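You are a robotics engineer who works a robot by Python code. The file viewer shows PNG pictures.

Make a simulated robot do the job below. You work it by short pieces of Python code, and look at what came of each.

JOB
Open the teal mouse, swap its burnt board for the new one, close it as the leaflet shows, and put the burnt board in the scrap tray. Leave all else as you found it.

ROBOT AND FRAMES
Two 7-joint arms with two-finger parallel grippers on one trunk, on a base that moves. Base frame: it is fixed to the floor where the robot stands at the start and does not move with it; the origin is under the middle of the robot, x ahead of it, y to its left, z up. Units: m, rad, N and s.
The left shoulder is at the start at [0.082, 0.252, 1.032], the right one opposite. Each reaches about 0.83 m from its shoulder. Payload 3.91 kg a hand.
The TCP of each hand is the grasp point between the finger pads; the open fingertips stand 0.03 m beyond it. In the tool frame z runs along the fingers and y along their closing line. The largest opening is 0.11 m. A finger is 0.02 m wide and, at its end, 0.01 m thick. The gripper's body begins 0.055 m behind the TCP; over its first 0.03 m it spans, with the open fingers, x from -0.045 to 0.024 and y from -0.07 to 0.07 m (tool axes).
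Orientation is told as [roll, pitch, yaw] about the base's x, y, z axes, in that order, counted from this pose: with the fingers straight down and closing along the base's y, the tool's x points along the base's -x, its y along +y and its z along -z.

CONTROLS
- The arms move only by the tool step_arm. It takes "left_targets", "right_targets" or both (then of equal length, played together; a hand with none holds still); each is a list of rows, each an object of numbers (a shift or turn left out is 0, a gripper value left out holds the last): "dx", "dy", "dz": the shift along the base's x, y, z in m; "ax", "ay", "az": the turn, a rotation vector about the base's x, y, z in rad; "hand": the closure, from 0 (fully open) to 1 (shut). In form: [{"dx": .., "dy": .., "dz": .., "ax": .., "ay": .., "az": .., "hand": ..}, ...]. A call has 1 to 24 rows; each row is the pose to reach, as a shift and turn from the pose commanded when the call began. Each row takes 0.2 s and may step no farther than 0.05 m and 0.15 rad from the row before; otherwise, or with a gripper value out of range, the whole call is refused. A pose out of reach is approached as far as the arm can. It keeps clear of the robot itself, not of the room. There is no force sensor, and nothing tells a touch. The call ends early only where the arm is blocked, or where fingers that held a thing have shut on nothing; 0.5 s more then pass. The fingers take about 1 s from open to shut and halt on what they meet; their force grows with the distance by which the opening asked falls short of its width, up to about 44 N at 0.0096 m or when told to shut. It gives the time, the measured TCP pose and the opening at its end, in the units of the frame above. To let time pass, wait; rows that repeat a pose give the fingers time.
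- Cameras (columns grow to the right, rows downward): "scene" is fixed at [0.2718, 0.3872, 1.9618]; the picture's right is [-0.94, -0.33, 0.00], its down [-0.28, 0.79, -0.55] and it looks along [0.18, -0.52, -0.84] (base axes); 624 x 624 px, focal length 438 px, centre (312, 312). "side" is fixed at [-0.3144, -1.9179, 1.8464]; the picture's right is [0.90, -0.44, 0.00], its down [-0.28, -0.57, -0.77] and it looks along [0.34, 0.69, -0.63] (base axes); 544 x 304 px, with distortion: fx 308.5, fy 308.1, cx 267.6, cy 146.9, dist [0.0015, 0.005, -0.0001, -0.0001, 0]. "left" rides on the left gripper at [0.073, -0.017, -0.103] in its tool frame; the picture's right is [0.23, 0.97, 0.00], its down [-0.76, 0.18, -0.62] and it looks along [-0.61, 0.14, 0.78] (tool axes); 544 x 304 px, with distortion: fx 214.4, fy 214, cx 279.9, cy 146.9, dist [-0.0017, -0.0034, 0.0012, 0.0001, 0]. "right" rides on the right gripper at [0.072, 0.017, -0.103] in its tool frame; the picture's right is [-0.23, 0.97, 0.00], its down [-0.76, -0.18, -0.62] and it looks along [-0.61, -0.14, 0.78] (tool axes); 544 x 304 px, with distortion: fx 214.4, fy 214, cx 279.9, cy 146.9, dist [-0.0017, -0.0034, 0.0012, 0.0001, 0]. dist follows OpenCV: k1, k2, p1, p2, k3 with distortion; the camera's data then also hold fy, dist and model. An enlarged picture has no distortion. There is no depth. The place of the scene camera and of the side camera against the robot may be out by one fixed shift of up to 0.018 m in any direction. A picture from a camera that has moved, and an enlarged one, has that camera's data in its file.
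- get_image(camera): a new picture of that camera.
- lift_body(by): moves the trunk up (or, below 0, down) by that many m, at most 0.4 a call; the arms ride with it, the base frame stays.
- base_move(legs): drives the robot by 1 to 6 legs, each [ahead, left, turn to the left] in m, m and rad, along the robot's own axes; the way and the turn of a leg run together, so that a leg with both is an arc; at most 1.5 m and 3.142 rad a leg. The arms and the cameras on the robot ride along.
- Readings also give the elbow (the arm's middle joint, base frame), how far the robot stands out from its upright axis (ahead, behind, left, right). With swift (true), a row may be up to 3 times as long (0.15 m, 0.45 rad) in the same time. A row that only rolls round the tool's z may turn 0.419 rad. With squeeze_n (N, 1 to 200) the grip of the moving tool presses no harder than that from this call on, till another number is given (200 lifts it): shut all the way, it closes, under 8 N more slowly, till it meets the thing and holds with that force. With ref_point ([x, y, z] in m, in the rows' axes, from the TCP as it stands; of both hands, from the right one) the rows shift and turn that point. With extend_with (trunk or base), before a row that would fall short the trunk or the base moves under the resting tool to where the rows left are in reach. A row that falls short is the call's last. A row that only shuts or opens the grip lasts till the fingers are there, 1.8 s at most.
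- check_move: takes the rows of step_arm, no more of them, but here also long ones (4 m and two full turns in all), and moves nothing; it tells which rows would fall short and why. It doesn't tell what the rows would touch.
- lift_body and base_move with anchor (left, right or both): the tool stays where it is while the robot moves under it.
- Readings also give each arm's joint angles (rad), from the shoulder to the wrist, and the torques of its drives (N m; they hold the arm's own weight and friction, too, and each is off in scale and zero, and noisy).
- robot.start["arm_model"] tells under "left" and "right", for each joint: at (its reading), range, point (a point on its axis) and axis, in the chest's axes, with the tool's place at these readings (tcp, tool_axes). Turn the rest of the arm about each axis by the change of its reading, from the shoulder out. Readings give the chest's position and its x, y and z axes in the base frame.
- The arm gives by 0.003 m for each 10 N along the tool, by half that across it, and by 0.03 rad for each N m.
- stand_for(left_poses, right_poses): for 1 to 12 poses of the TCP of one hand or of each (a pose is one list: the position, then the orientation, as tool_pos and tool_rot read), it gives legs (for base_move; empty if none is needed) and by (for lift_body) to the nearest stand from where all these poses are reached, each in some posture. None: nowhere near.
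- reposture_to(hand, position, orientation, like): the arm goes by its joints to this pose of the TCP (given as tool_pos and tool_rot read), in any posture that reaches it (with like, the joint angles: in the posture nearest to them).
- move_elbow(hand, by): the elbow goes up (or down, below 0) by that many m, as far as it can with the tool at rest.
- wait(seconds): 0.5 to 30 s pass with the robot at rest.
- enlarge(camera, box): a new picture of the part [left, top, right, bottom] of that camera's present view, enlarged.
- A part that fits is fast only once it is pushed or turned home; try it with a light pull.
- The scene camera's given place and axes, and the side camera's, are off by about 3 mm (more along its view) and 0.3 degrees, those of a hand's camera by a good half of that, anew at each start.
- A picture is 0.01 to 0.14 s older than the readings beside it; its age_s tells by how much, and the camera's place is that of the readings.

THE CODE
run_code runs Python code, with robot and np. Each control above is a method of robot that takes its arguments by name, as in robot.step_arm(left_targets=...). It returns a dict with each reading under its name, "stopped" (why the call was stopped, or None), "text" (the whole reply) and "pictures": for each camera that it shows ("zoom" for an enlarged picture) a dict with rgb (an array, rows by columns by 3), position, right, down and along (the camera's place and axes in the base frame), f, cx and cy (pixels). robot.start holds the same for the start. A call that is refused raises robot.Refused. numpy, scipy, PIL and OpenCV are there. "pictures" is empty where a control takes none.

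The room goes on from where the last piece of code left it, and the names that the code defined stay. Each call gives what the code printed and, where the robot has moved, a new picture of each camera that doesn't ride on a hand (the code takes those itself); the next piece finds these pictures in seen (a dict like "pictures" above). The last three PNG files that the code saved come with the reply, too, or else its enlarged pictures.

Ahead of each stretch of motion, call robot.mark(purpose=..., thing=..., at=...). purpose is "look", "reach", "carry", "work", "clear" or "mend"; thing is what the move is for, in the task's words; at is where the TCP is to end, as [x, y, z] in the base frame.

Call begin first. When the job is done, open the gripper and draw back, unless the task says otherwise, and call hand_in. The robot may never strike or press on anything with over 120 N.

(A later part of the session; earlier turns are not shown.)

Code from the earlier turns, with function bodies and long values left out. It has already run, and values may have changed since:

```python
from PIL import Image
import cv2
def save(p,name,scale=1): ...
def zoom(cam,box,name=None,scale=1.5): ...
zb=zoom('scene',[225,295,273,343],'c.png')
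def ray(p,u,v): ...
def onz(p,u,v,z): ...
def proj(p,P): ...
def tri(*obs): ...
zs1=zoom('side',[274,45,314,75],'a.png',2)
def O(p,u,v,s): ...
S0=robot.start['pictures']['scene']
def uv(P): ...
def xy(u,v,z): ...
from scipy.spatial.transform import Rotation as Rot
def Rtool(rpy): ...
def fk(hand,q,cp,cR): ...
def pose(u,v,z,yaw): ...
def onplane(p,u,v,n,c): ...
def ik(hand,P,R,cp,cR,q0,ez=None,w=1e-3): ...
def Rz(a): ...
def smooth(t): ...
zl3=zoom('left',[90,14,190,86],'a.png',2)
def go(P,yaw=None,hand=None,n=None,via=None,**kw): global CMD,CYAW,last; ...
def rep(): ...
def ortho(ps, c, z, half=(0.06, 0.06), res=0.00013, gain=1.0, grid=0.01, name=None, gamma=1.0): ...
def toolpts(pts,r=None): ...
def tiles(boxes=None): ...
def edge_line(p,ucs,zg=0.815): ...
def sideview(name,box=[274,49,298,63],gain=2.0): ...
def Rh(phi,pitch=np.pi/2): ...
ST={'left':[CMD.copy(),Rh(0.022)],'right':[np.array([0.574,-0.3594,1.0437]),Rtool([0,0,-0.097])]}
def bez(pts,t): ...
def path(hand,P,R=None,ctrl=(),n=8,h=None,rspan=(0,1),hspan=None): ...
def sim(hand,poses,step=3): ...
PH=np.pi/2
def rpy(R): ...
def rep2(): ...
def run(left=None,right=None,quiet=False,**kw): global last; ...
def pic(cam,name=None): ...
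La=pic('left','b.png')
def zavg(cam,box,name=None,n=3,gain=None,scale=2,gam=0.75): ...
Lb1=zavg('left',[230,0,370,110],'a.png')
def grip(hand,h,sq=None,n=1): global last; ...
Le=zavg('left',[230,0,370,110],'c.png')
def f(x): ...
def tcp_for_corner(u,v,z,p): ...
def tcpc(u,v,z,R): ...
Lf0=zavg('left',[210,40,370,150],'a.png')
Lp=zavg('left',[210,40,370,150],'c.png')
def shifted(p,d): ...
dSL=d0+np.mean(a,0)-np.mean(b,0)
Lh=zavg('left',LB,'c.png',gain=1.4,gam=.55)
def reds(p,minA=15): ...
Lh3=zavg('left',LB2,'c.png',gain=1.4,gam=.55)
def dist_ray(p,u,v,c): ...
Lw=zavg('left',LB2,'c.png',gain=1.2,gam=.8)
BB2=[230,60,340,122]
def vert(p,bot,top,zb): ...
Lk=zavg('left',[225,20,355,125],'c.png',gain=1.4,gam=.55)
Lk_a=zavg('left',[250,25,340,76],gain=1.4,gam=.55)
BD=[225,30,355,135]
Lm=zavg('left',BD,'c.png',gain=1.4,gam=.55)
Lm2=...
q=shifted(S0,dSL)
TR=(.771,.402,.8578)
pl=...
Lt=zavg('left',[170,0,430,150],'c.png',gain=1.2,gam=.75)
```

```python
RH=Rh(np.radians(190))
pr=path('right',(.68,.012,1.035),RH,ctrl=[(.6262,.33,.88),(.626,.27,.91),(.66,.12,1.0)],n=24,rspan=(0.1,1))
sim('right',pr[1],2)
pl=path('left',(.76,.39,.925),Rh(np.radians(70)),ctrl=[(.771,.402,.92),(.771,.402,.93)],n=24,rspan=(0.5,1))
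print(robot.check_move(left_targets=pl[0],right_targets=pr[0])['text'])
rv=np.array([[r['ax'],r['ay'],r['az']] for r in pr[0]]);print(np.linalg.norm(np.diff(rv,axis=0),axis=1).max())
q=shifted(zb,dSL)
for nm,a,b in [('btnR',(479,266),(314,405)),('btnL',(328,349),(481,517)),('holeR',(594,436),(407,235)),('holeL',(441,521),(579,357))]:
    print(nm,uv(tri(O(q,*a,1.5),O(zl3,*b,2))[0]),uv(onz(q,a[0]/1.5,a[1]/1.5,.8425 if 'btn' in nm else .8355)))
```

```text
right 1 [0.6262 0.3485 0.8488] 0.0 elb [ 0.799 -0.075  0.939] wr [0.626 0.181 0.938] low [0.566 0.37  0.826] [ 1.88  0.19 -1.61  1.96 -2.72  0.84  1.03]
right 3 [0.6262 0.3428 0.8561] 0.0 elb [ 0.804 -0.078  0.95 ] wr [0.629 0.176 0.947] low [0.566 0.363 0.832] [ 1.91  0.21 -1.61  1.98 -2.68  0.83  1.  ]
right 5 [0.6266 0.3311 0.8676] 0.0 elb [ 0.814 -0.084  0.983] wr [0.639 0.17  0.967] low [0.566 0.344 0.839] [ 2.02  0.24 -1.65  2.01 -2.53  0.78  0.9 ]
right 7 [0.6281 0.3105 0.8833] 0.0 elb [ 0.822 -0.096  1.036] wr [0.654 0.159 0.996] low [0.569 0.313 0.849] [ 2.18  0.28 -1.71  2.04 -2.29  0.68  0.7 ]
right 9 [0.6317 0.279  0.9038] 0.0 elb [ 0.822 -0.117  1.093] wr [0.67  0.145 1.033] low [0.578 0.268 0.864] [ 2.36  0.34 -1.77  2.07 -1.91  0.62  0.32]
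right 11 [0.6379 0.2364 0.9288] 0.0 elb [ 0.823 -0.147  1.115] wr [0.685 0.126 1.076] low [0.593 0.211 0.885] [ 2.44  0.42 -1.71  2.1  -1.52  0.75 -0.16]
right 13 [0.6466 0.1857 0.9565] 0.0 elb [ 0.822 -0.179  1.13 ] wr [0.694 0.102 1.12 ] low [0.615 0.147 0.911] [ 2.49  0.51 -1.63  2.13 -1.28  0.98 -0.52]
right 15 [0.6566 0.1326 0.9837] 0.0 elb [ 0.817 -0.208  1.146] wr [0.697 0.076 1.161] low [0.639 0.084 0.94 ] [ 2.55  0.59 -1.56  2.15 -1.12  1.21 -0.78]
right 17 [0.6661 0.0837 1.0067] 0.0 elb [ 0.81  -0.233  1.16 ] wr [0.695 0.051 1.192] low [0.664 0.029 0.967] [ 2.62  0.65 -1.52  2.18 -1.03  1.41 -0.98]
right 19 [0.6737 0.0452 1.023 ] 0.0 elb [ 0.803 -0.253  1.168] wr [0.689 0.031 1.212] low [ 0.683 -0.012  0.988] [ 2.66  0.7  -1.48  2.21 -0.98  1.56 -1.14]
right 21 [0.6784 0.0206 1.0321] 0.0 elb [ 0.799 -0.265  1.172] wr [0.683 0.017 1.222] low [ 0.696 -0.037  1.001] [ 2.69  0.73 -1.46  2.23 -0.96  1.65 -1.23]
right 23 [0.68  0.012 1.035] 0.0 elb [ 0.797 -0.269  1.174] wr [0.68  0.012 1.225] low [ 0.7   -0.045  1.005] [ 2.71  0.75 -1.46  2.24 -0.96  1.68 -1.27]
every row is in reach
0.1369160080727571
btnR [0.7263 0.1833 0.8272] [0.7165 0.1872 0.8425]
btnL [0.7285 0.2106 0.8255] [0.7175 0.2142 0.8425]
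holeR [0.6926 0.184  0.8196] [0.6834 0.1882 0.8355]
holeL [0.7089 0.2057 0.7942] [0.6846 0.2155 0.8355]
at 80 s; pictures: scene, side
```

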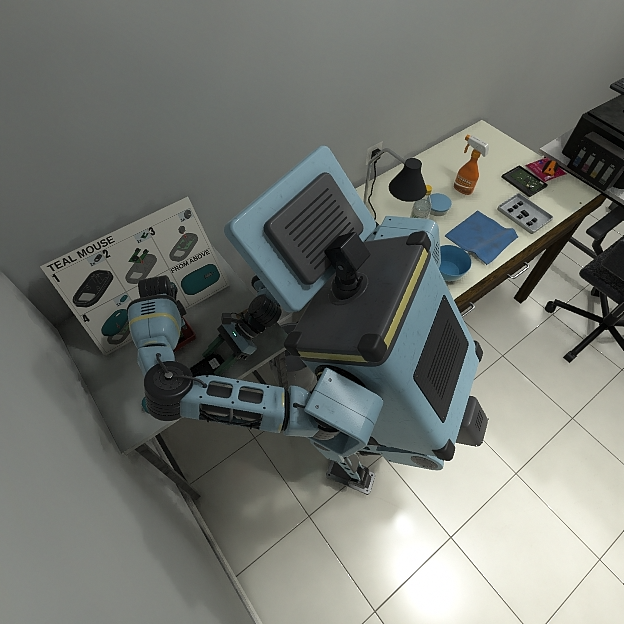

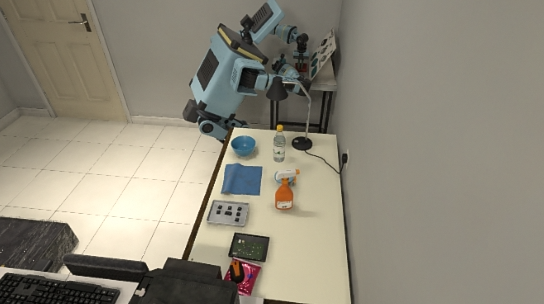

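```python
robot.mark(purpose='clear',thing='burnt board and base of the teal mouse',at=[float(x) for x in xy(.765,.395,.915)])
last=robot.step_arm(left_targets=[dict(hand=0.79)],right_targets=[dict(hand=0.30)]); rep2()
pl=path('left',(.765,.395,.915),ctrl=[(.771,.402,.90)],n=9)
pr=path('right',(.625,.27,.895),ctrl=[(.6262,.335,.878)],n=9)
run(left=pl,right=pr)
Lt2=zavg('left',[150,0,450,170],'c.png',gain=1.2,gam=.75,n=1)
last=robot.reposture_to(hand='right',position=[0.574,-0.3594,1.0437],orientation=[0,0,-0.097],like=[2.304,0.588,-0.979,2.211,-1.035,2.0,-1.36])
ST['right']=[np.array([0.574,-0.3594,1.0437]),Rtool([0,0,-0.097])]; print(last['stopped']); rep2()
RN=Rh(-0.035)
pl=path('left',(.675,.2005,.905),RN,ctrl=[(.73,.33,.925),(.68,.22,.92)],n=18)
sim('left',pl[1])
print(robot.check_move(left_targets=pl[0])['text'])
```

```text
L t 80.9 tcp [0.7705 0.4013 0.8579] cmd [0.771  0.402  0.8578] roterr [0.001 0.002 0.004] gap 0.0231 elb [0.483 0.499 1.094] tq [20.25, -0.31, 7.87, -1.39, -0.03, -0.04, 0.27]
R t 80.9 tcp [0.6263 0.3494 0.8453] cmd [0.6262 0.3502 0.8461] roterr [ 0.003 -0.002 -0.003] gap 0.0769 elb [ 0.798 -0.074  0.934] tq [16.47, -3.41, 8.58, 2.0, -0.53, -0.38, 0.02]
L t 83.1 tcp [0.7649 0.3954 0.9144] cmd [0.765 0.395 0.915] roterr [0.001 0.001 0.004] gap 0.0231 elb [0.474 0.495 1.125] tq [20.21, -0.57, 7.51, -2.14, 0.08, 0.08, 0.22]
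R t 83.1 tcp [0.6248 0.2699 0.8955] cmd [0.625 0.27  0.895] roterr [ 0.003 -0.002 -0.003] gap 0.0769 elb [ 0.819 -0.133  0.964] tq [15.59, -1.27, 8.4, 1.4, -0.52, -0.3, 0.06]
None
L t 86.9 tcp [0.765  0.3955 0.9142] cmd [0.765 0.395 0.915] roterr [0.002 0.002 0.005] gap 0.0231 elb [0.471 0.498 1.124] tq [19.83, -1.04, 7.55, -2.07, 0.08, -0.01, 0.18]
R t 86.9 tcp [0.6764 0.0176 1.0444] cmd [0.677  0.0185 1.0437] roterr [ 0.     0.004 -0.003] gap 0.0769 elb [ 0.824 -0.22   1.105] tq [14.03, -1.37, 5.85, -2.35, 0.0, 0.0, 0.2]
left 2 [0.757  0.3799 0.917 ] 0.0 elb [0.472 0.496 1.126] wr [0.757 0.38  1.107] low [0.696 0.377 0.887] [ 2.5   0.45 -1.85  1.48 -1.26  1.48  1.93]
left 5 [0.7358 0.3377 0.9198] 0.0 elb [0.471 0.495 1.13 ] wr [0.736 0.338 1.11 ] low [0.677 0.353 0.89 ] [ 2.51  0.45 -1.81  1.62 -1.27  1.47  1.79]
left 8 [0.7087 0.2807 0.9194] 0.0 elb [0.48  0.487 1.133] wr [0.709 0.281 1.109] low [0.66  0.317 0.889] [ 2.51  0.42 -1.76  1.78 -1.27  1.47  1.59]
left 11 [0.6869 0.2316 0.9146] 0.0 elb [0.495 0.472 1.131] wr [0.687 0.232 1.105] low [0.655 0.284 0.885] [ 2.49  0.35 -1.71  1.87 -1.29  1.46  1.37]
left 14 [0.6768 0.2063 0.9082] 0.0 elb [0.507 0.463 1.125] wr [0.677 0.206 1.098] low [0.662 0.265 0.878] [ 2.47  0.31 -1.69  1.91 -1.31  1.46  1.16]
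left 17 [0.675  0.2005 0.905 ] 0.0 elb [0.51  0.46  1.122] wr [0.675 0.201 1.095] low [0.667 0.261 0.875] [ 2.45  0.3  -1.68  1.92 -1.32  1.46  1.06]
every row is in reach
at 87 s; pictures: scene, side, c.png
```

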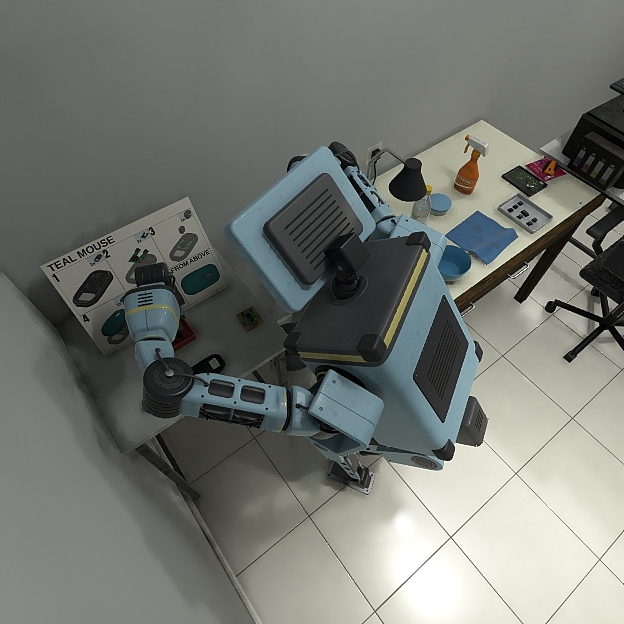

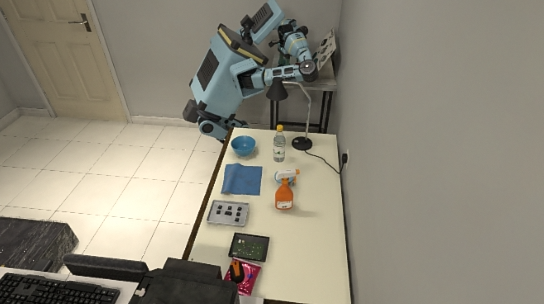

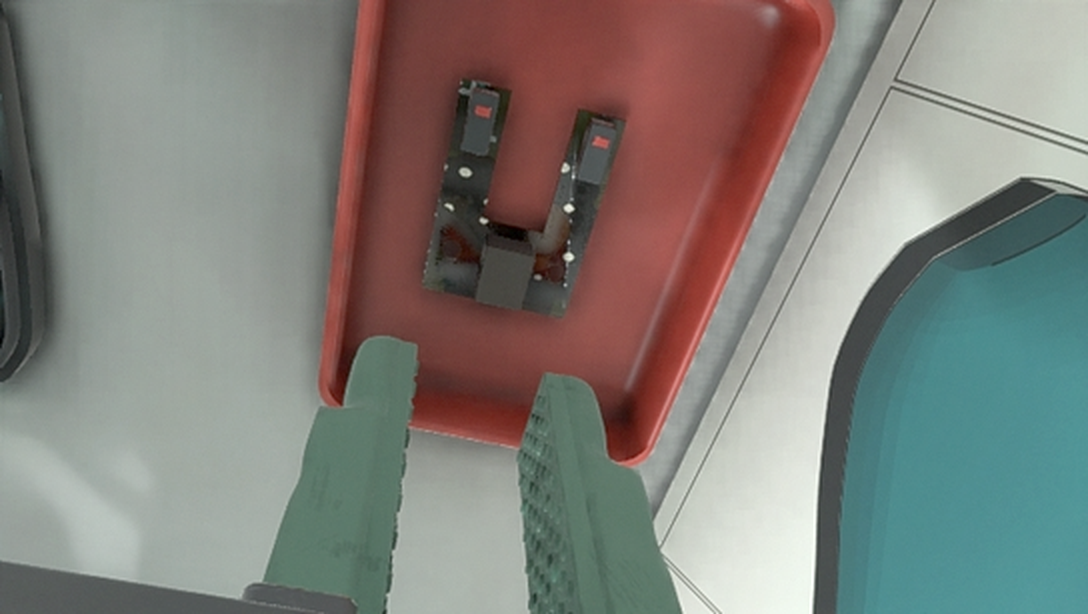

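```python
robot.mark(purpose='reach',thing='new board',at=[float(x) for x in xy(.675,.2005,.872)])
pl=path('left',(.675,.2005,.897),RN,ctrl=[(.73,.33,.925),(.68,.22,.92)],n=18)
run(left=pl)
Ln=zavg('left',[225,10,355,115],'c.png',gain=1.3,gam=.65)
Sn=zavg('scene',[215,290,275,350],'b.png',gain=1.3,gam=.65,scale=1.3)
Rn=pic('right','a.png')
```

```text
L t 91.0 tcp [0.6742 0.2001 0.8955] cmd [0.675  0.2005 0.897 ] roterr [0.001 0.002 0.002] gap 0.0231 elb [0.509 0.46  1.117] tq [16.9, -0.48, 8.06, -1.69, 0.17, 0.08, 0.18]
R t 91.0 tcp [0.6764 0.0176 1.0443] cmd [0.677  0.0185 1.0437] roterr [ 0.     0.004 -0.004] gap 0.0769 elb [ 0.831 -0.22   1.107] tq [13.98, -1.51, 5.95, -2.39, 0.03, 0.05, 0.09]
at 91 s; pictures: scene, side, c.png, b.png, a.png
```

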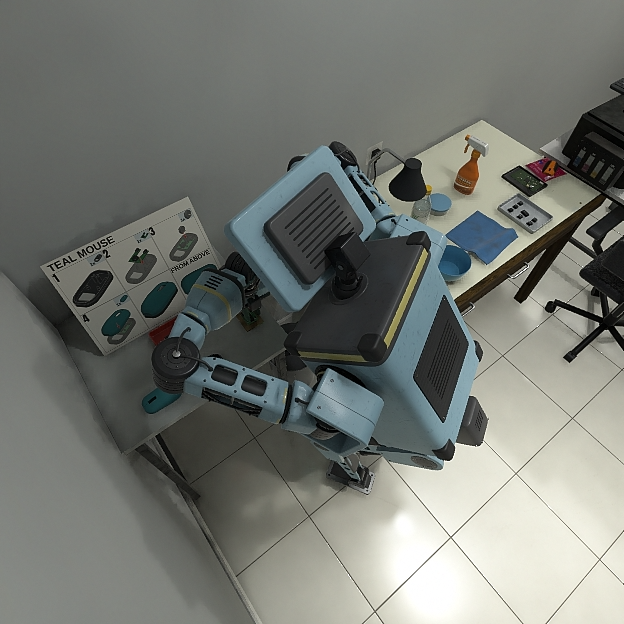

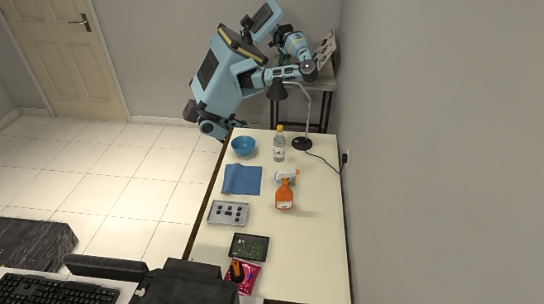

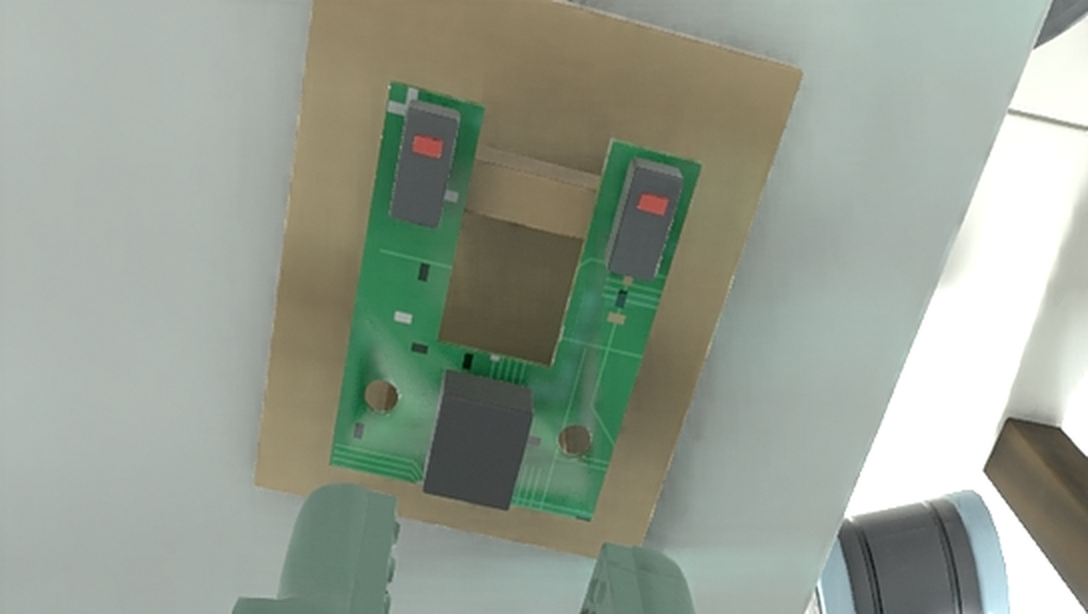

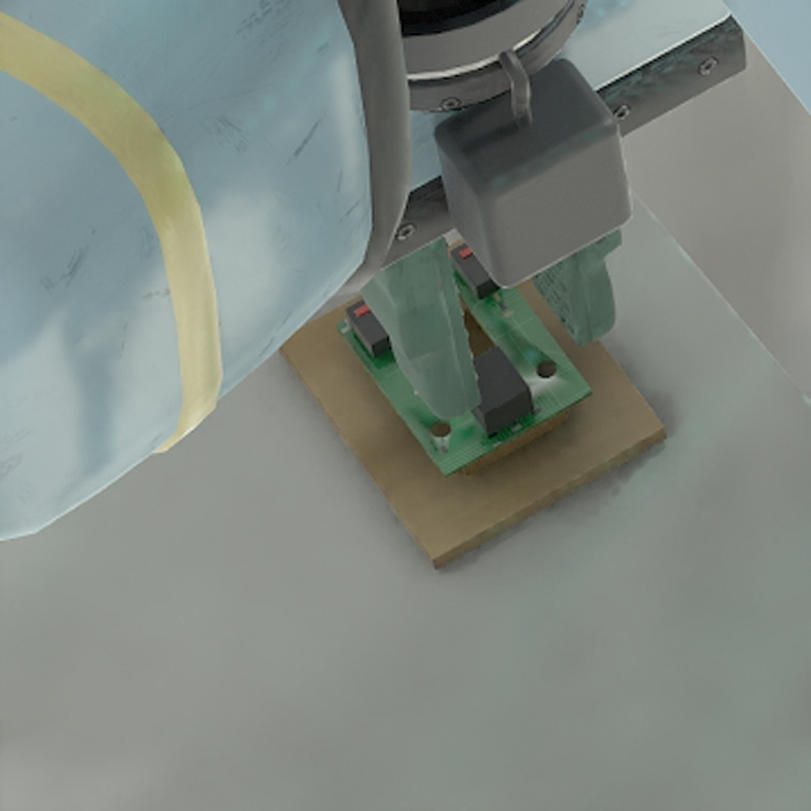

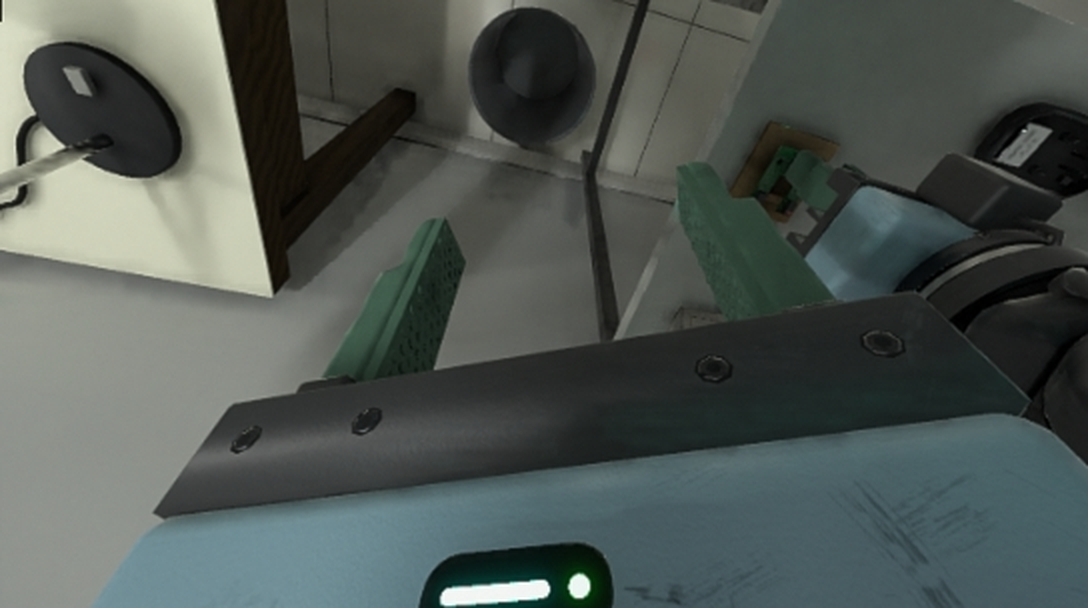

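```python
FN={'fl':(390,84),'fli':(484,107),'fri':(610,141),'fr':(702,165),'rl':(330,464),'rr':(590,521),'sl':(439,341),'sr':(553,366),'hl':(381,397),'hr':(575,441),'bl':(427,147),'br':(653,205),'cfl':(438,396),'cfr':(534,417),'crl':(424,492),'crr':(511,510)}
FH={k:0. for k in FN}; FH.update(bl=.0072,br=.0072,cfl=.0092,cfr=.0092,crl=.0092,crr=.0092)
FK={'fl':(397,110),'fli':(492,135),'fri':(622,169),'fr':(715,194),'bl':(433,177),'br':(664,237),'cfl':(440,423),'cfr':(537,444),'crl':(425,519),'crr':(514,535)}
wk=np.linalg.norm(onz(Lk,397/2,110/2,.8292)-onz(Lk,715/2,194/2,.8292)); a=reds(Lk); bk=np.linalg.norm(onz(Lk,*a[0],.8364)-onz(Lk,*a[1],.8364)); print(wk,bk)
a=[r for r in reds(Ln) if r[1]<120 and 200<r[0]<340]; print(a)
for z0 in (.832,.834,.836):
    print(z0,np.linalg.norm(onz(Ln,390/2,84/2,z0)-onz(Ln,702/2,165/2,z0)),np.linalg.norm(onz(Ln,330/2,464/2,z0)-onz(Ln,590/2,521/2,z0)),np.linalg.norm(onz(Ln,*a[0],z0+.0072)-onz(Ln,*a[-1],z0+.0072)))
# scene: fingertip rear corners against board
print('scene tips',[uv(onz(shifted(Sn,dSL),x/1.3,y/1.3,.8655)) for x,y in [(478,403),(577,344)]])
for k,s_ in dict(hl=(440,429),hr=(546,369),rl=(445,474),rr=(592,391)).items(): print(k,uv(tri(O(Ln,*FN[k],2),O(shifted(Sn,dSL),*s_,1.3))[0]))
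print('L tips',[uv(onz(Ln,x/2,y/2,.8655)) for x,y in [(398,497),(604,542)]])
```

```text
0.03758686534720392 0.026596135101668143
[(np.float64(213.97058823529412), np.float64(73.13865546218487)), (np.float64(326.5438596491228), np.float64(101.8859649122807))]
0.832 0.03878818419883101 0.038383717887738256 0.027400025013775805
0.834 0.03832559404738399 0.03792595142515338 0.027058591680270822
0.836 0.03786300389593704 0.03746818496256852 0.026717158346765774
scene tips [array([0.6673, 0.2126, 0.8655]), array([0.6671, 0.1871, 0.8655])]
hl [0.6841 0.216  0.8365]
hr [0.6832 0.1889 0.8365]
rl [0.6734 0.2215 0.8367]
rr [0.6721 0.1839 0.8365]
L tips [array([0.6842, 0.2122, 0.8655]), array([0.6833, 0.1874, 0.8655])]
at 91 s; pictures: none, as the robot has not moved
```

```python
hm=(onz(Ln,381/2,397/2,.8364)+onz(Ln,575/2,441/2,.8364))/2; print(uv(hm))
run(left=path('left',(.675,.2005+(uv(hm)[1]-.1998),.8727),ctrl=[(.675,.203,.885)],n=5))
BD2=[235,45,355,135]
Ln2=zavg('left',BD,'c.png',gain=1.3,gam=.65)
Sn2=zavg('scene',[228,298,270,340],'b.png',gain=1.3,gam=.65,scale=1.3)
a=[r for r in reds(Ln2) if r[1]<120 and 200<r[0]<360]; print(a, [r for r in reds(Lm2) if r[1]<120])
for z0 in (.834,.836,.838): print(z0,np.linalg.norm(onz(Ln2,*a[0],z0+.0072)-onz(Ln2,*a[-1],z0+.0072)))
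```

```text
[0.6837 0.2028 0.8364]
L t 92.2 tcp [0.6737 0.202  0.8727] cmd [0.675  0.2035 0.8727] roterr [0.001 0.002 0.004] gap 0.0231 elb [0.512 0.463 1.108] tq [16.82, -0.22, 7.82, -1.55, 0.05, -0.05, 0.2]
R t 92.2 tcp [0.6764 0.0176 1.0443] cmd [0.677  0.0185 1.0437] roterr [ 0.     0.004 -0.004] gap 0.0769 elb [ 0.831 -0.22   1.107] tq [13.5, -1.23, 6.25, -2.94, 0.01, 0.17, 0.05]
[(np.float64(222.12264150943398), np.float64(42.27987421383648)), (np.float64(350.08620689655174), np.float64(74.48620689655172))] [(np.float64(215.3535031847134), np.float64(79.21974522292993)), (np.float64(341.18666666666667), np.float64(109.46))]
0.834 0.026894135712606446
0.836 0.026494222913905997
0.838 0.026094310115205507
at 92 s; pictures: scene, side, c.png, b.png
```

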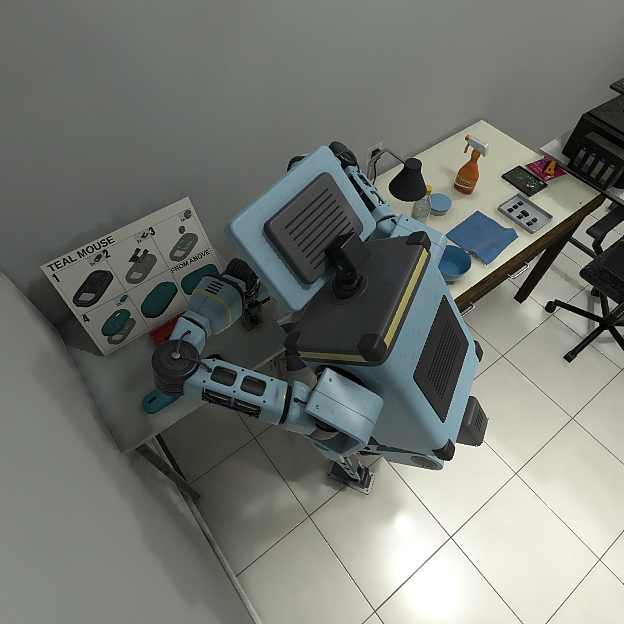

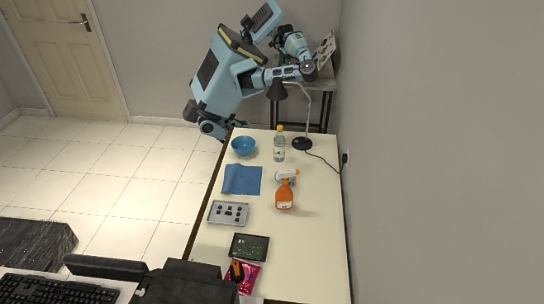

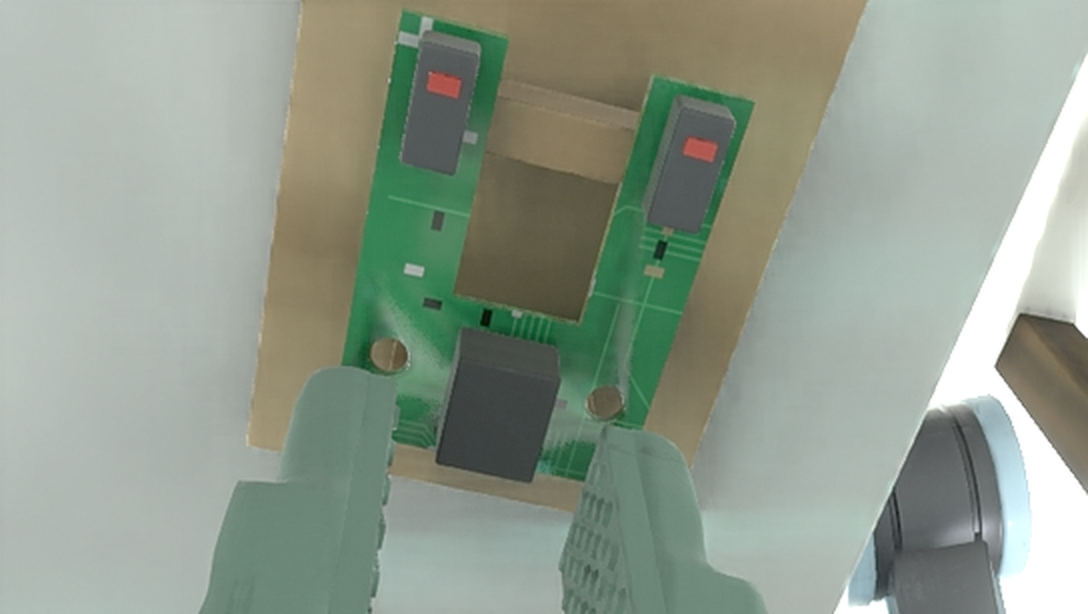

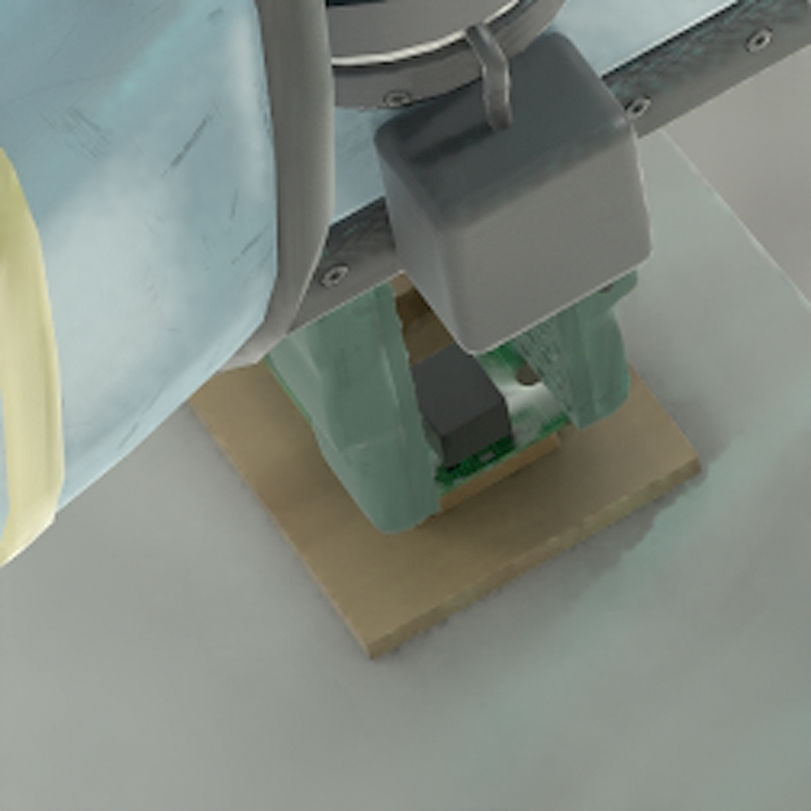

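```python
Ms=[];ts=[]
for p in (Lb1,Le,Lf0,Lp,Lh,Lh3,Lw,Lk,Lm,Lm2,Lt,Ln,Ln2):
    Rt=Rtool(p['rd']['left_tool_rot']); Ms.append(Rt.T@np.c_[p['right'],p['down'],p['along']]); ts.append(Rt.T@(p['position']-np.array(p['rd']['left_tool_pos'])))
Mc=Rot.from_matrix(np.array(Ms)).mean().as_matrix(); tc=np.mean(ts,0); print(tc,np.std(ts,0))
F_=np.diag([1.,-1,-1])
def H(p):
    q=dict(p); M=F_@Mc; q.update(position=F_@tc,right=M[:,0],down=M[:,1],along=M[:,2]); return q   # hand frame: fwd, left, up from TCP
def hp(p,px,z,s=2): return onz(H(p),px[0]/s,px[1]/s,z)
def pairfit(p,a,b,L,s=2):
    f=lambda z: np.linalg.norm(hp(p,a,z,s)-hp(p,b,z,s))
    z=-0.03+(L-f(-0.03))/((f(-0.04)-f(-0.03))/-0.01); A,B=hp(p,a,z,s),hp(p,b,z,s)
    return (A+B)/2*1000, round(float(np.arctan2(-(A-B)[0],(A-B)[1])),4)
b=[r for r in reds(Lm2) if r[1]<120]
print('burnt',pairfit(Lm2,b[0],b[1],.0266,1),pairfit(Lm2,(388,84),(738,168),.0376))
print('new',pairfit(Ln2,a[0],a[-1],.0266,1),pairfit(Ln2,(401,11),(755,102),.0376),pairfit(Ln2,(389,356),(604,403),.0268))
print('tips',hp(Ln2,(398,377),-.03),hp(Ln2,(604,424),-.03))
```

```text
[ 0.0734 -0.0167 -0.1039] [0.0009 0.0007 0.0007]
burnt (array([ 36.1479,   0.4398, -27.2366]), 0.0015) (array([ 40.6159,   0.4901, -33.5684]), 0.0084)
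new (array([ 42.6973,   0.4928, -29.2282]), -0.0007) (array([ 46.8687,   0.4802, -35.9322]), 0.0009) (array([  9.9256,   0.4364, -37.3442]), -0.0004)
tips [ 0.011   0.0125 -0.03  ] [ 0.0106 -0.0122 -0.03  ]
at 92 s; pictures: none, as the robot has not moved
```

```python
c=uv(ST['left'][0])
run(left=path('left',(c[0]+.0005,c[1],.8710),n=2))
grip('left',1,15)
Ln3=zavg('left',BD,'c.png',gain=1.3,gam=.65)
a=[r for r in reds(Ln3) if r[1]<120 and 200<r[0]<360]; print(pairfit(Ln3,a[0],a[-1],.0266,1))
RM=Rh(PH)
if 0.0095<last['left_finger_gap']<0.013:
    robot.mark(purpose='carry',thing='new board',at=[float(x) for x in xy(.6266,.385,.865)])
    pl=path('left',(.6266,.385,.888),RM,ctrl=[(c[0],c[1],.905),(c[0],c[1],.915),(.6266,.385,.915),(.6266,.385,.90)],n=22,rspan=(.1,.9))
    t=robot.check_move(left_targets=pl[0])['text']; print(t)
    if t.startswith('every'):
        run(left=pl)
        Lo=zavg('left',[225,15,355,120],'a.png',gain=1.4,gam=.55)
```

```text
L t 92.9 tcp [0.6754 0.2029 0.8707] cmd [0.6755 0.2035 0.871 ] roterr [0.001 0.004 0.004] gap 0.0231 elb [0.515 0.461 1.104] tq [16.92, 0.51, 7.75, -1.48, 0.04, -0.08, 0.17]
R t 92.9 tcp [0.6764 0.0176 1.0443] cmd [0.677  0.0185 1.0437] roterr [ 0.     0.004 -0.004] gap 0.0769 elb [ 0.831 -0.22   1.107] tq [13.01, -1.71, 5.68, -2.6, 0.01, 0.04, 0.15]
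L t 94.3 tcp [0.6754 0.2029 0.8706] cmd [0.6755 0.2035 0.871 ] roterr [0.001 0.002 0.004] gap 0.0109 elb [0.515 0.461 1.104] tq [17.02, -0.09, 7.76, -1.41, 0.06, 0.01, 0.18]
R t 94.3 tcp [0.6764 0.0176 1.0443] cmd [0.677  0.0185 1.0437] roterr [ 0.     0.004 -0.004] gap 0.0769 elb [ 0.831 -0.22   1.107] tq [14.07, -1.3, 6.0, -2.95, 0.01, -0.02, 0.09]
(array([ 42.204 ,   0.1703, -26.7557]), -0.0049)
every row is in reach
L t 99.1 tcp [0.6251 0.3848 0.888 ] cmd [0.6266 0.385  0.888 ] roterr [-0.001 -0.     0.   ] gap 0.0109 elb [0.373 0.557 1.115] tq [15.49, -2.12, 7.44, -1.72, 0.11, 0.0, 0.18]
R t 99.1 tcp [0.6764 0.0176 1.0443] cmd [0.677  0.0185 1.0437] roterr [ 0.     0.004 -0.004] gap 0.0769 elb [ 0.83  -0.219  1.107] tq [13.44, -1.49, 6.0, -2.77, -0.01, 0.0, -0.01]
at 99 s; pictures: scene, side, c.png, a.png
```

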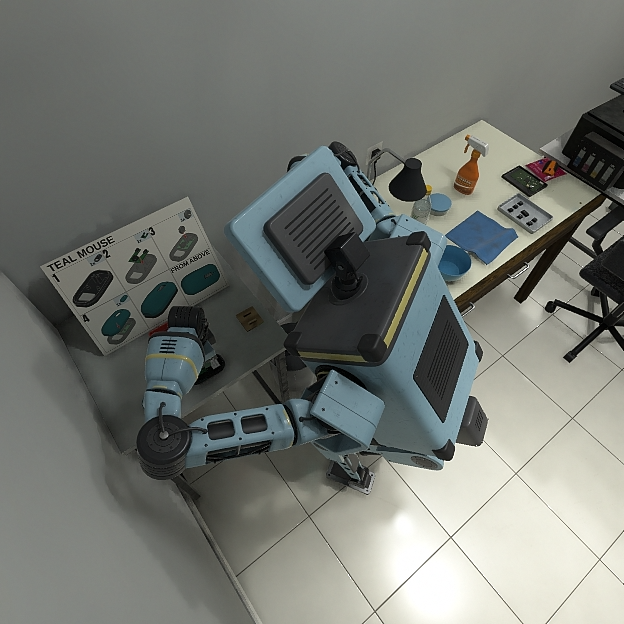

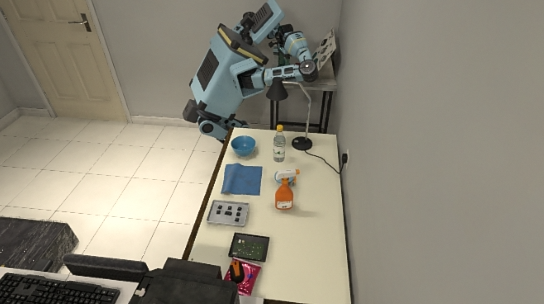

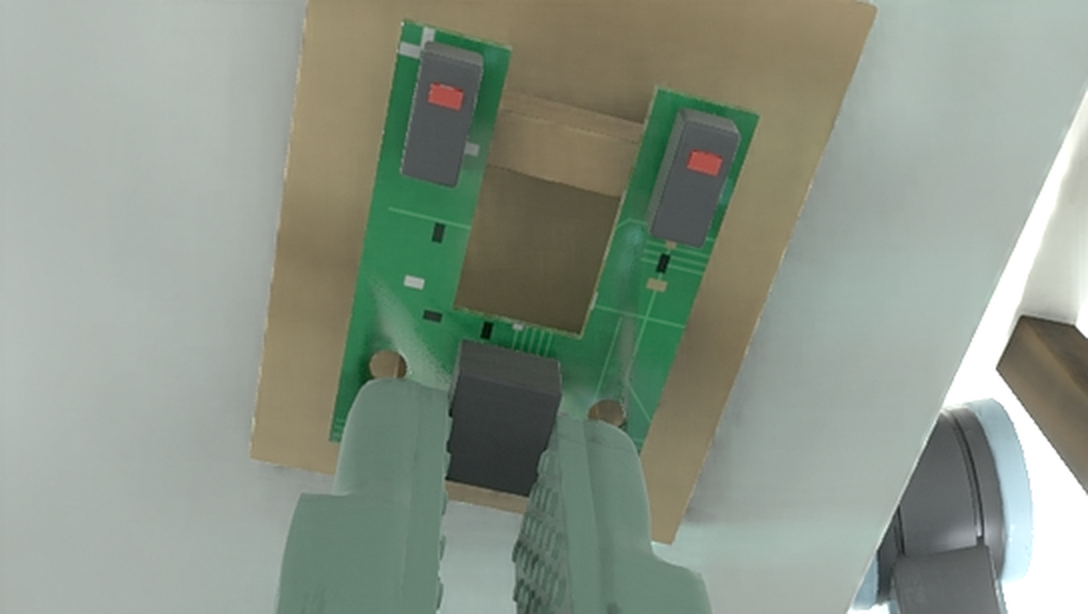

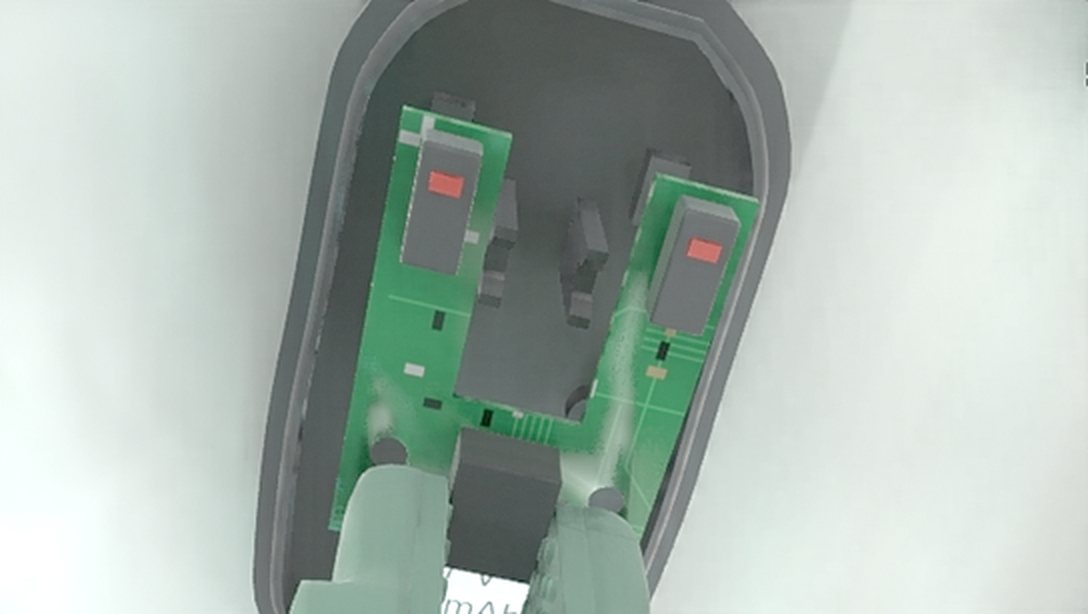

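```python
Lo_a=zavg('left',[255,5,355,62],gain=1.6,gam=.5,n=6); Lo_b=zavg('left',[250,35,340,86],gain=1.6,gam=.5,n=6)
def hortho(p,z,c,half,res=0.00005):
    Hh=int(2*half[0]/res);W=int(2*half[1]/res)
    xx=c[0]+half[0]-(np.arange(Hh)+.5)*res; yy=c[1]+half[1]-(np.arange(W)+.5)*res
    P=np.stack(np.broadcast_arrays(xx[:,None],yy[None,:],z),-1).reshape(-1,3)
    px=(proj(H(p),P).reshape(Hh,W,2)-0.5).astype(np.float32)
    return cv2.remap(p['rgb'],px[...,0],px[...,1],cv2.INTER_CUBIC)
def stretch(im,lo=None,hi=None):
    lo=np.percentile(im,2) if lo is None else lo; hi=lo+70 if hi is None else hi
    return np.clip((im.astype(float)-lo)/(hi-lo)*255,0,255).astype(np.uint8)
A=hortho(Lk_a,-.0341,(.026,0),(.0125,.0125)); A2=hortho(Lk,-.0341,(.026,0),(.0125,.0125)); B=hortho(Lo_b,-.0428,(.032,0),(.0125,.0125))
Image.fromarray(np.hstack([stretch(A2,60,140),stretch(B,70,150)])).save('a.png')
A=hortho(Lk,.8335-.8793,(.050,0),(.01,.025)); B=hortho(Lo_a,.8335-.888,(.056,0),(.01,.025))
Image.fromarray(np.vstack([stretch(A,60,160),stretch(B,70,170)])).save('b.png')
a=[r for r in reds(Lo) if r[1]<150 and 200<r[0]<360]; print(pairfit(Lo,a[0],a[-1],.0266,1),pairfit(Lo,(402,108),(760,201),.0376))
zb_=-0.0341
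print('holes',hp(Lo,(388,453),zb_),hp(Lo,(606,502),zb_),'slot',hp(Lo,(454,396),zb_),hp(Lo,(582,424),zb_),'btn',hp(Lo,a[0],zb_+.0072,1),hp(Lo,a[-1],zb_+.0072,1))
zk=.8292-.8793; k=reds(Lk)
print('REF pegR',hp(Lk,(585,483),zk+.0052),'btn',hp(Lk,k[0],zk+.0072,1),hp(Lk,k[-1],zk+.0072,1))
```

```text
(array([ 42.1647,   0.1695, -26.943 ]), -0.0062) (array([ 46.5398,   0.2014, -33.3093]), -0.0024)
holes [ 0.0102  0.0138 -0.0341] [ 0.01   -0.013  -0.0341] slot [ 0.0187  0.0077 -0.0341] [ 0.0188 -0.0074 -0.0341] btn [ 0.0423  0.0135 -0.0269] [ 0.0421 -0.0131 -0.0269]
REF pegR [ 0.003  -0.013  -0.0449] btn [ 0.0359  0.0139 -0.0429] [ 0.0356 -0.0129 -0.0429]
at 99 s; pictures: a.png, b.png
```

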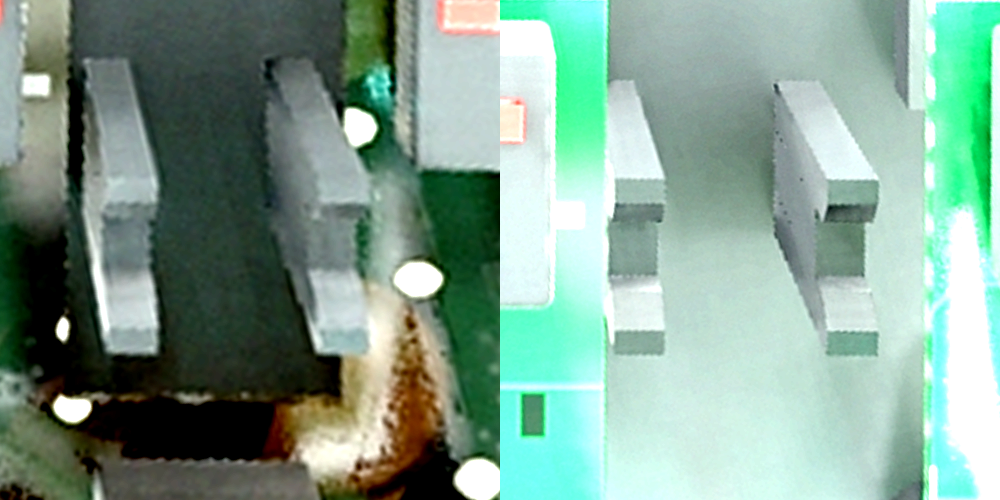

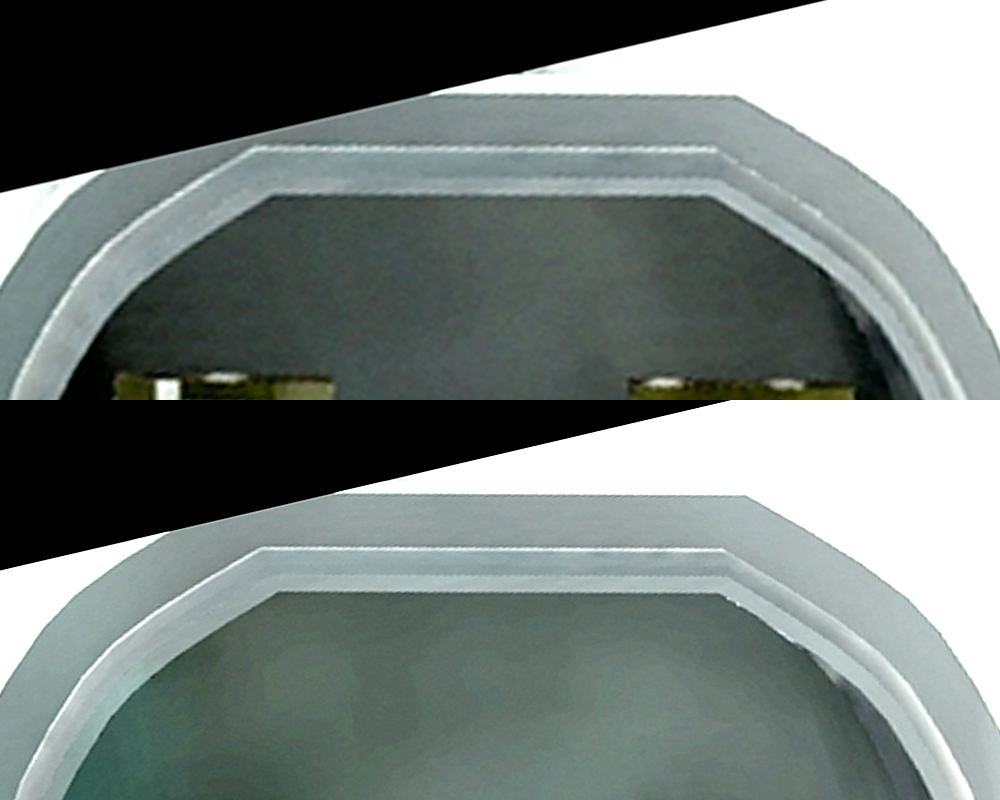

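```python
def look_base(name='a.png',box=[245,30,345,120]):
    p=zavg('left',[250,40,345,94],gain=1.6,gam=.5,n=5); p2=zavg('left',[245,70,345,126],gain=1.6,gam=.5,n=5)
    z=last['left_tool_pos'][2]
    B=hortho(p,.8452-z,(.032,0),(.0125,.0125)); C=hortho(p2,-.0341,(.014,0),(.01,.02),res=0.00004)
    top=np.hstack([stretch(B,60,170),hortho(p,-.0341,(.032,0),(.0125,.0125))])
    Image.fromarray(np.vstack([top,stretch(C,50,200)])).save(name); return p,p2
run(left=path('left',(.6256,.3846,.8828),n=3))
look_base();
```

```text
L t 100.1 tcp [0.6256 0.3848 0.8823] cmd [0.6256 0.3846 0.8828] roterr [-0.001 -0.     0.002] gap 0.0109 elb [0.372 0.556 1.113] tq [15.41, -2.8, 7.67, -1.8, 0.02, 0.06, 0.14]
R t 100.1 tcp [0.6764 0.0176 1.0443] cmd [0.677  0.0185 1.0437] roterr [ 0.     0.004 -0.004] gap 0.0769 elb [ 0.83  -0.219  1.107] tq [13.94, -1.61, 6.12, -2.88, 0.04, 0.02, 0.08]
Traceback (most recent call last):
  File "code69", line 8, in <module>
    look_base();
    ~~~~~~~~~^^
  File "code69", line 6, in look_base
    Image.fromarray(np.vstack([top,stretch(C,50,200)])).save(name); return p,p2
                    ~~~~~~~~~^^^^^^^^^^^^^^^^^^^^^^^^^
ValueError: all the input array dimensions except for the concatenation axis must match exactly, but along dimension 1, the array at index 0 has size 1000 and the array at index 1 has size 999
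at 100 s; pictures: scene, side, 439_zoom.png, 440_zoom.png, 441_zoom.png
```

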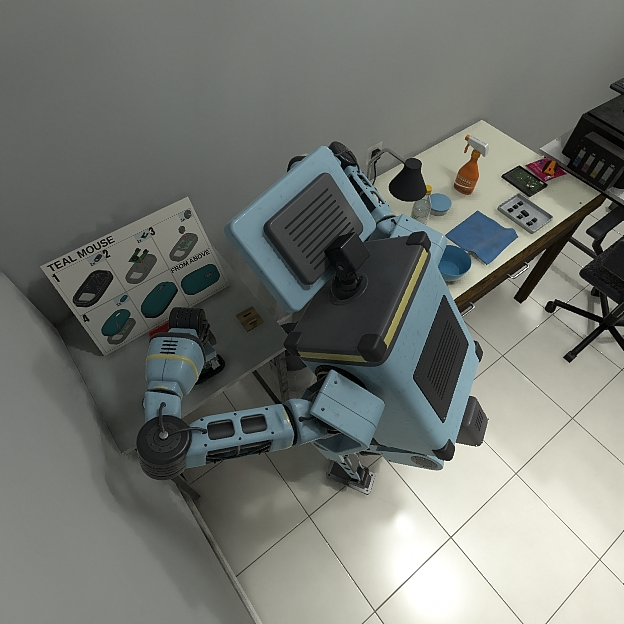

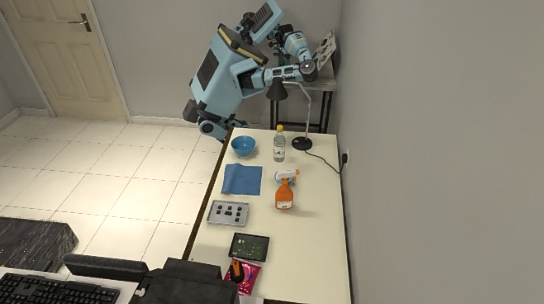

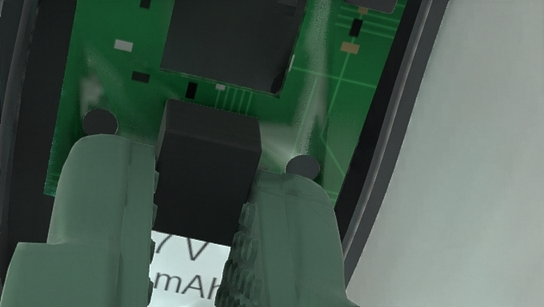

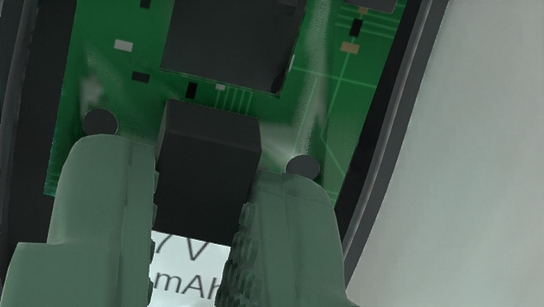

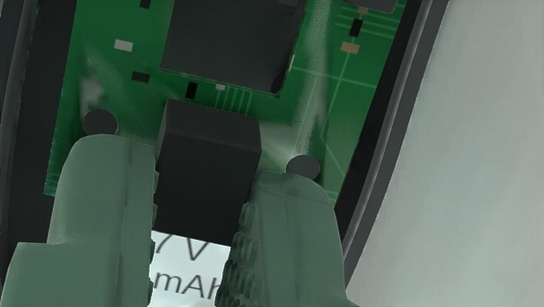

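```python
def look_base(name='a.png'):
    p=zavg('left',[250,40,345,94],gain=1.6,gam=.5,n=5); p2=zavg('left',[245,70,345,126],gain=1.6,gam=.5,n=5)
    z=last['left_tool_pos'][2]
    B=hortho(p,.8452-z,(.032,0),(.0125,.0125)); C=hortho(p2,-.0341,(.014,0),(.01,.020001),res=0.00004)
    top=np.hstack([stretch(B,60,170),hortho(p,-.0341,(.032,0),(.0125,.0125))])
    Image.fromarray(np.vstack([top,stretch(C,50,200)])).save(name); return p,p2
look_base();
```

```text
at 100 s; pictures: a.png
```

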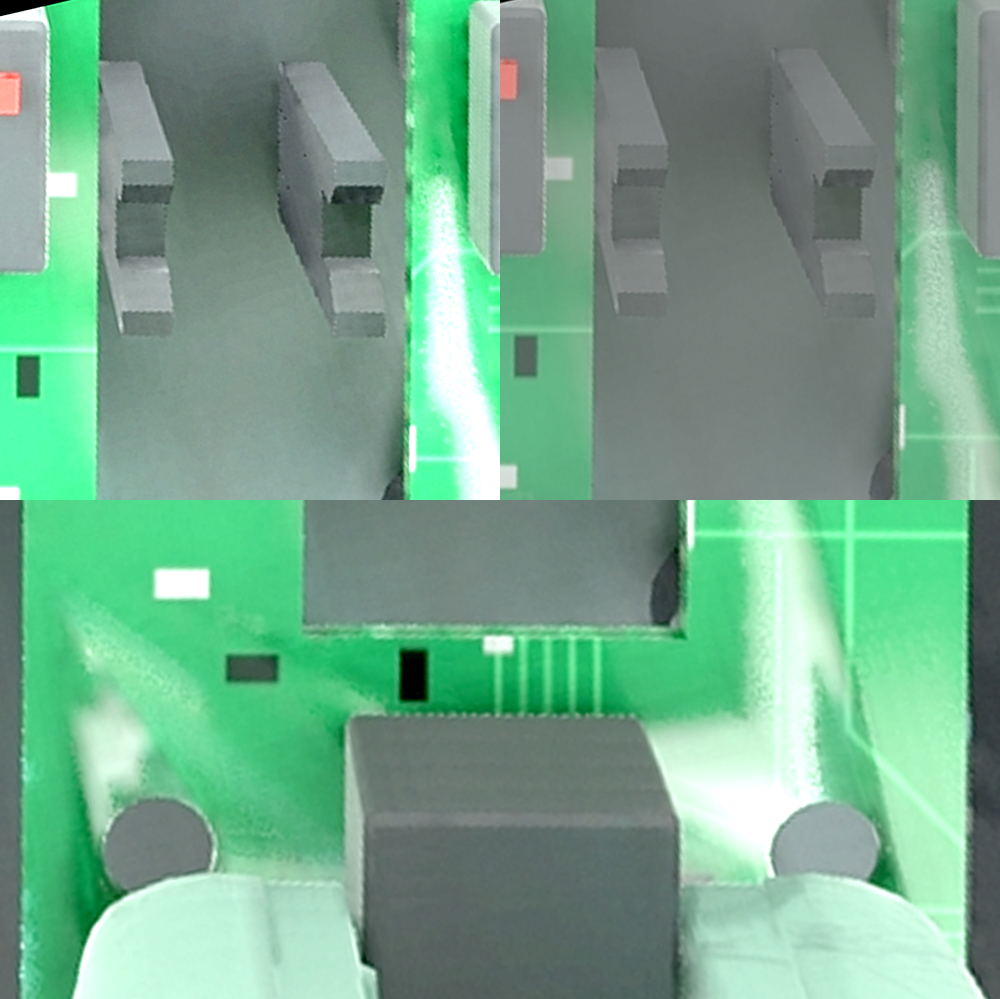

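```python
run(left=path('left',(.6258,.3846,.8715),n=4))
look_base();
```

```text
L t 101.2 tcp [0.6265 0.3843 0.8716] cmd [0.6258 0.3846 0.8715] roterr [-0.001 -0.     0.002] gap 0.0109 elb [0.372 0.56  1.111] tq [15.69, -2.34, 7.65, -1.0, -0.02, -0.01, 0.23]
R t 101.2 tcp [0.6764 0.0176 1.0443] cmd [0.677  0.0185 1.0437] roterr [ 0.     0.004 -0.004] gap 0.0769 elb [ 0.83  -0.219  1.107] tq [14.21, -1.97, 5.73, -2.78, 0.01, 0.0, 0.08]
at 101 s; pictures: scene, side, a.png
```

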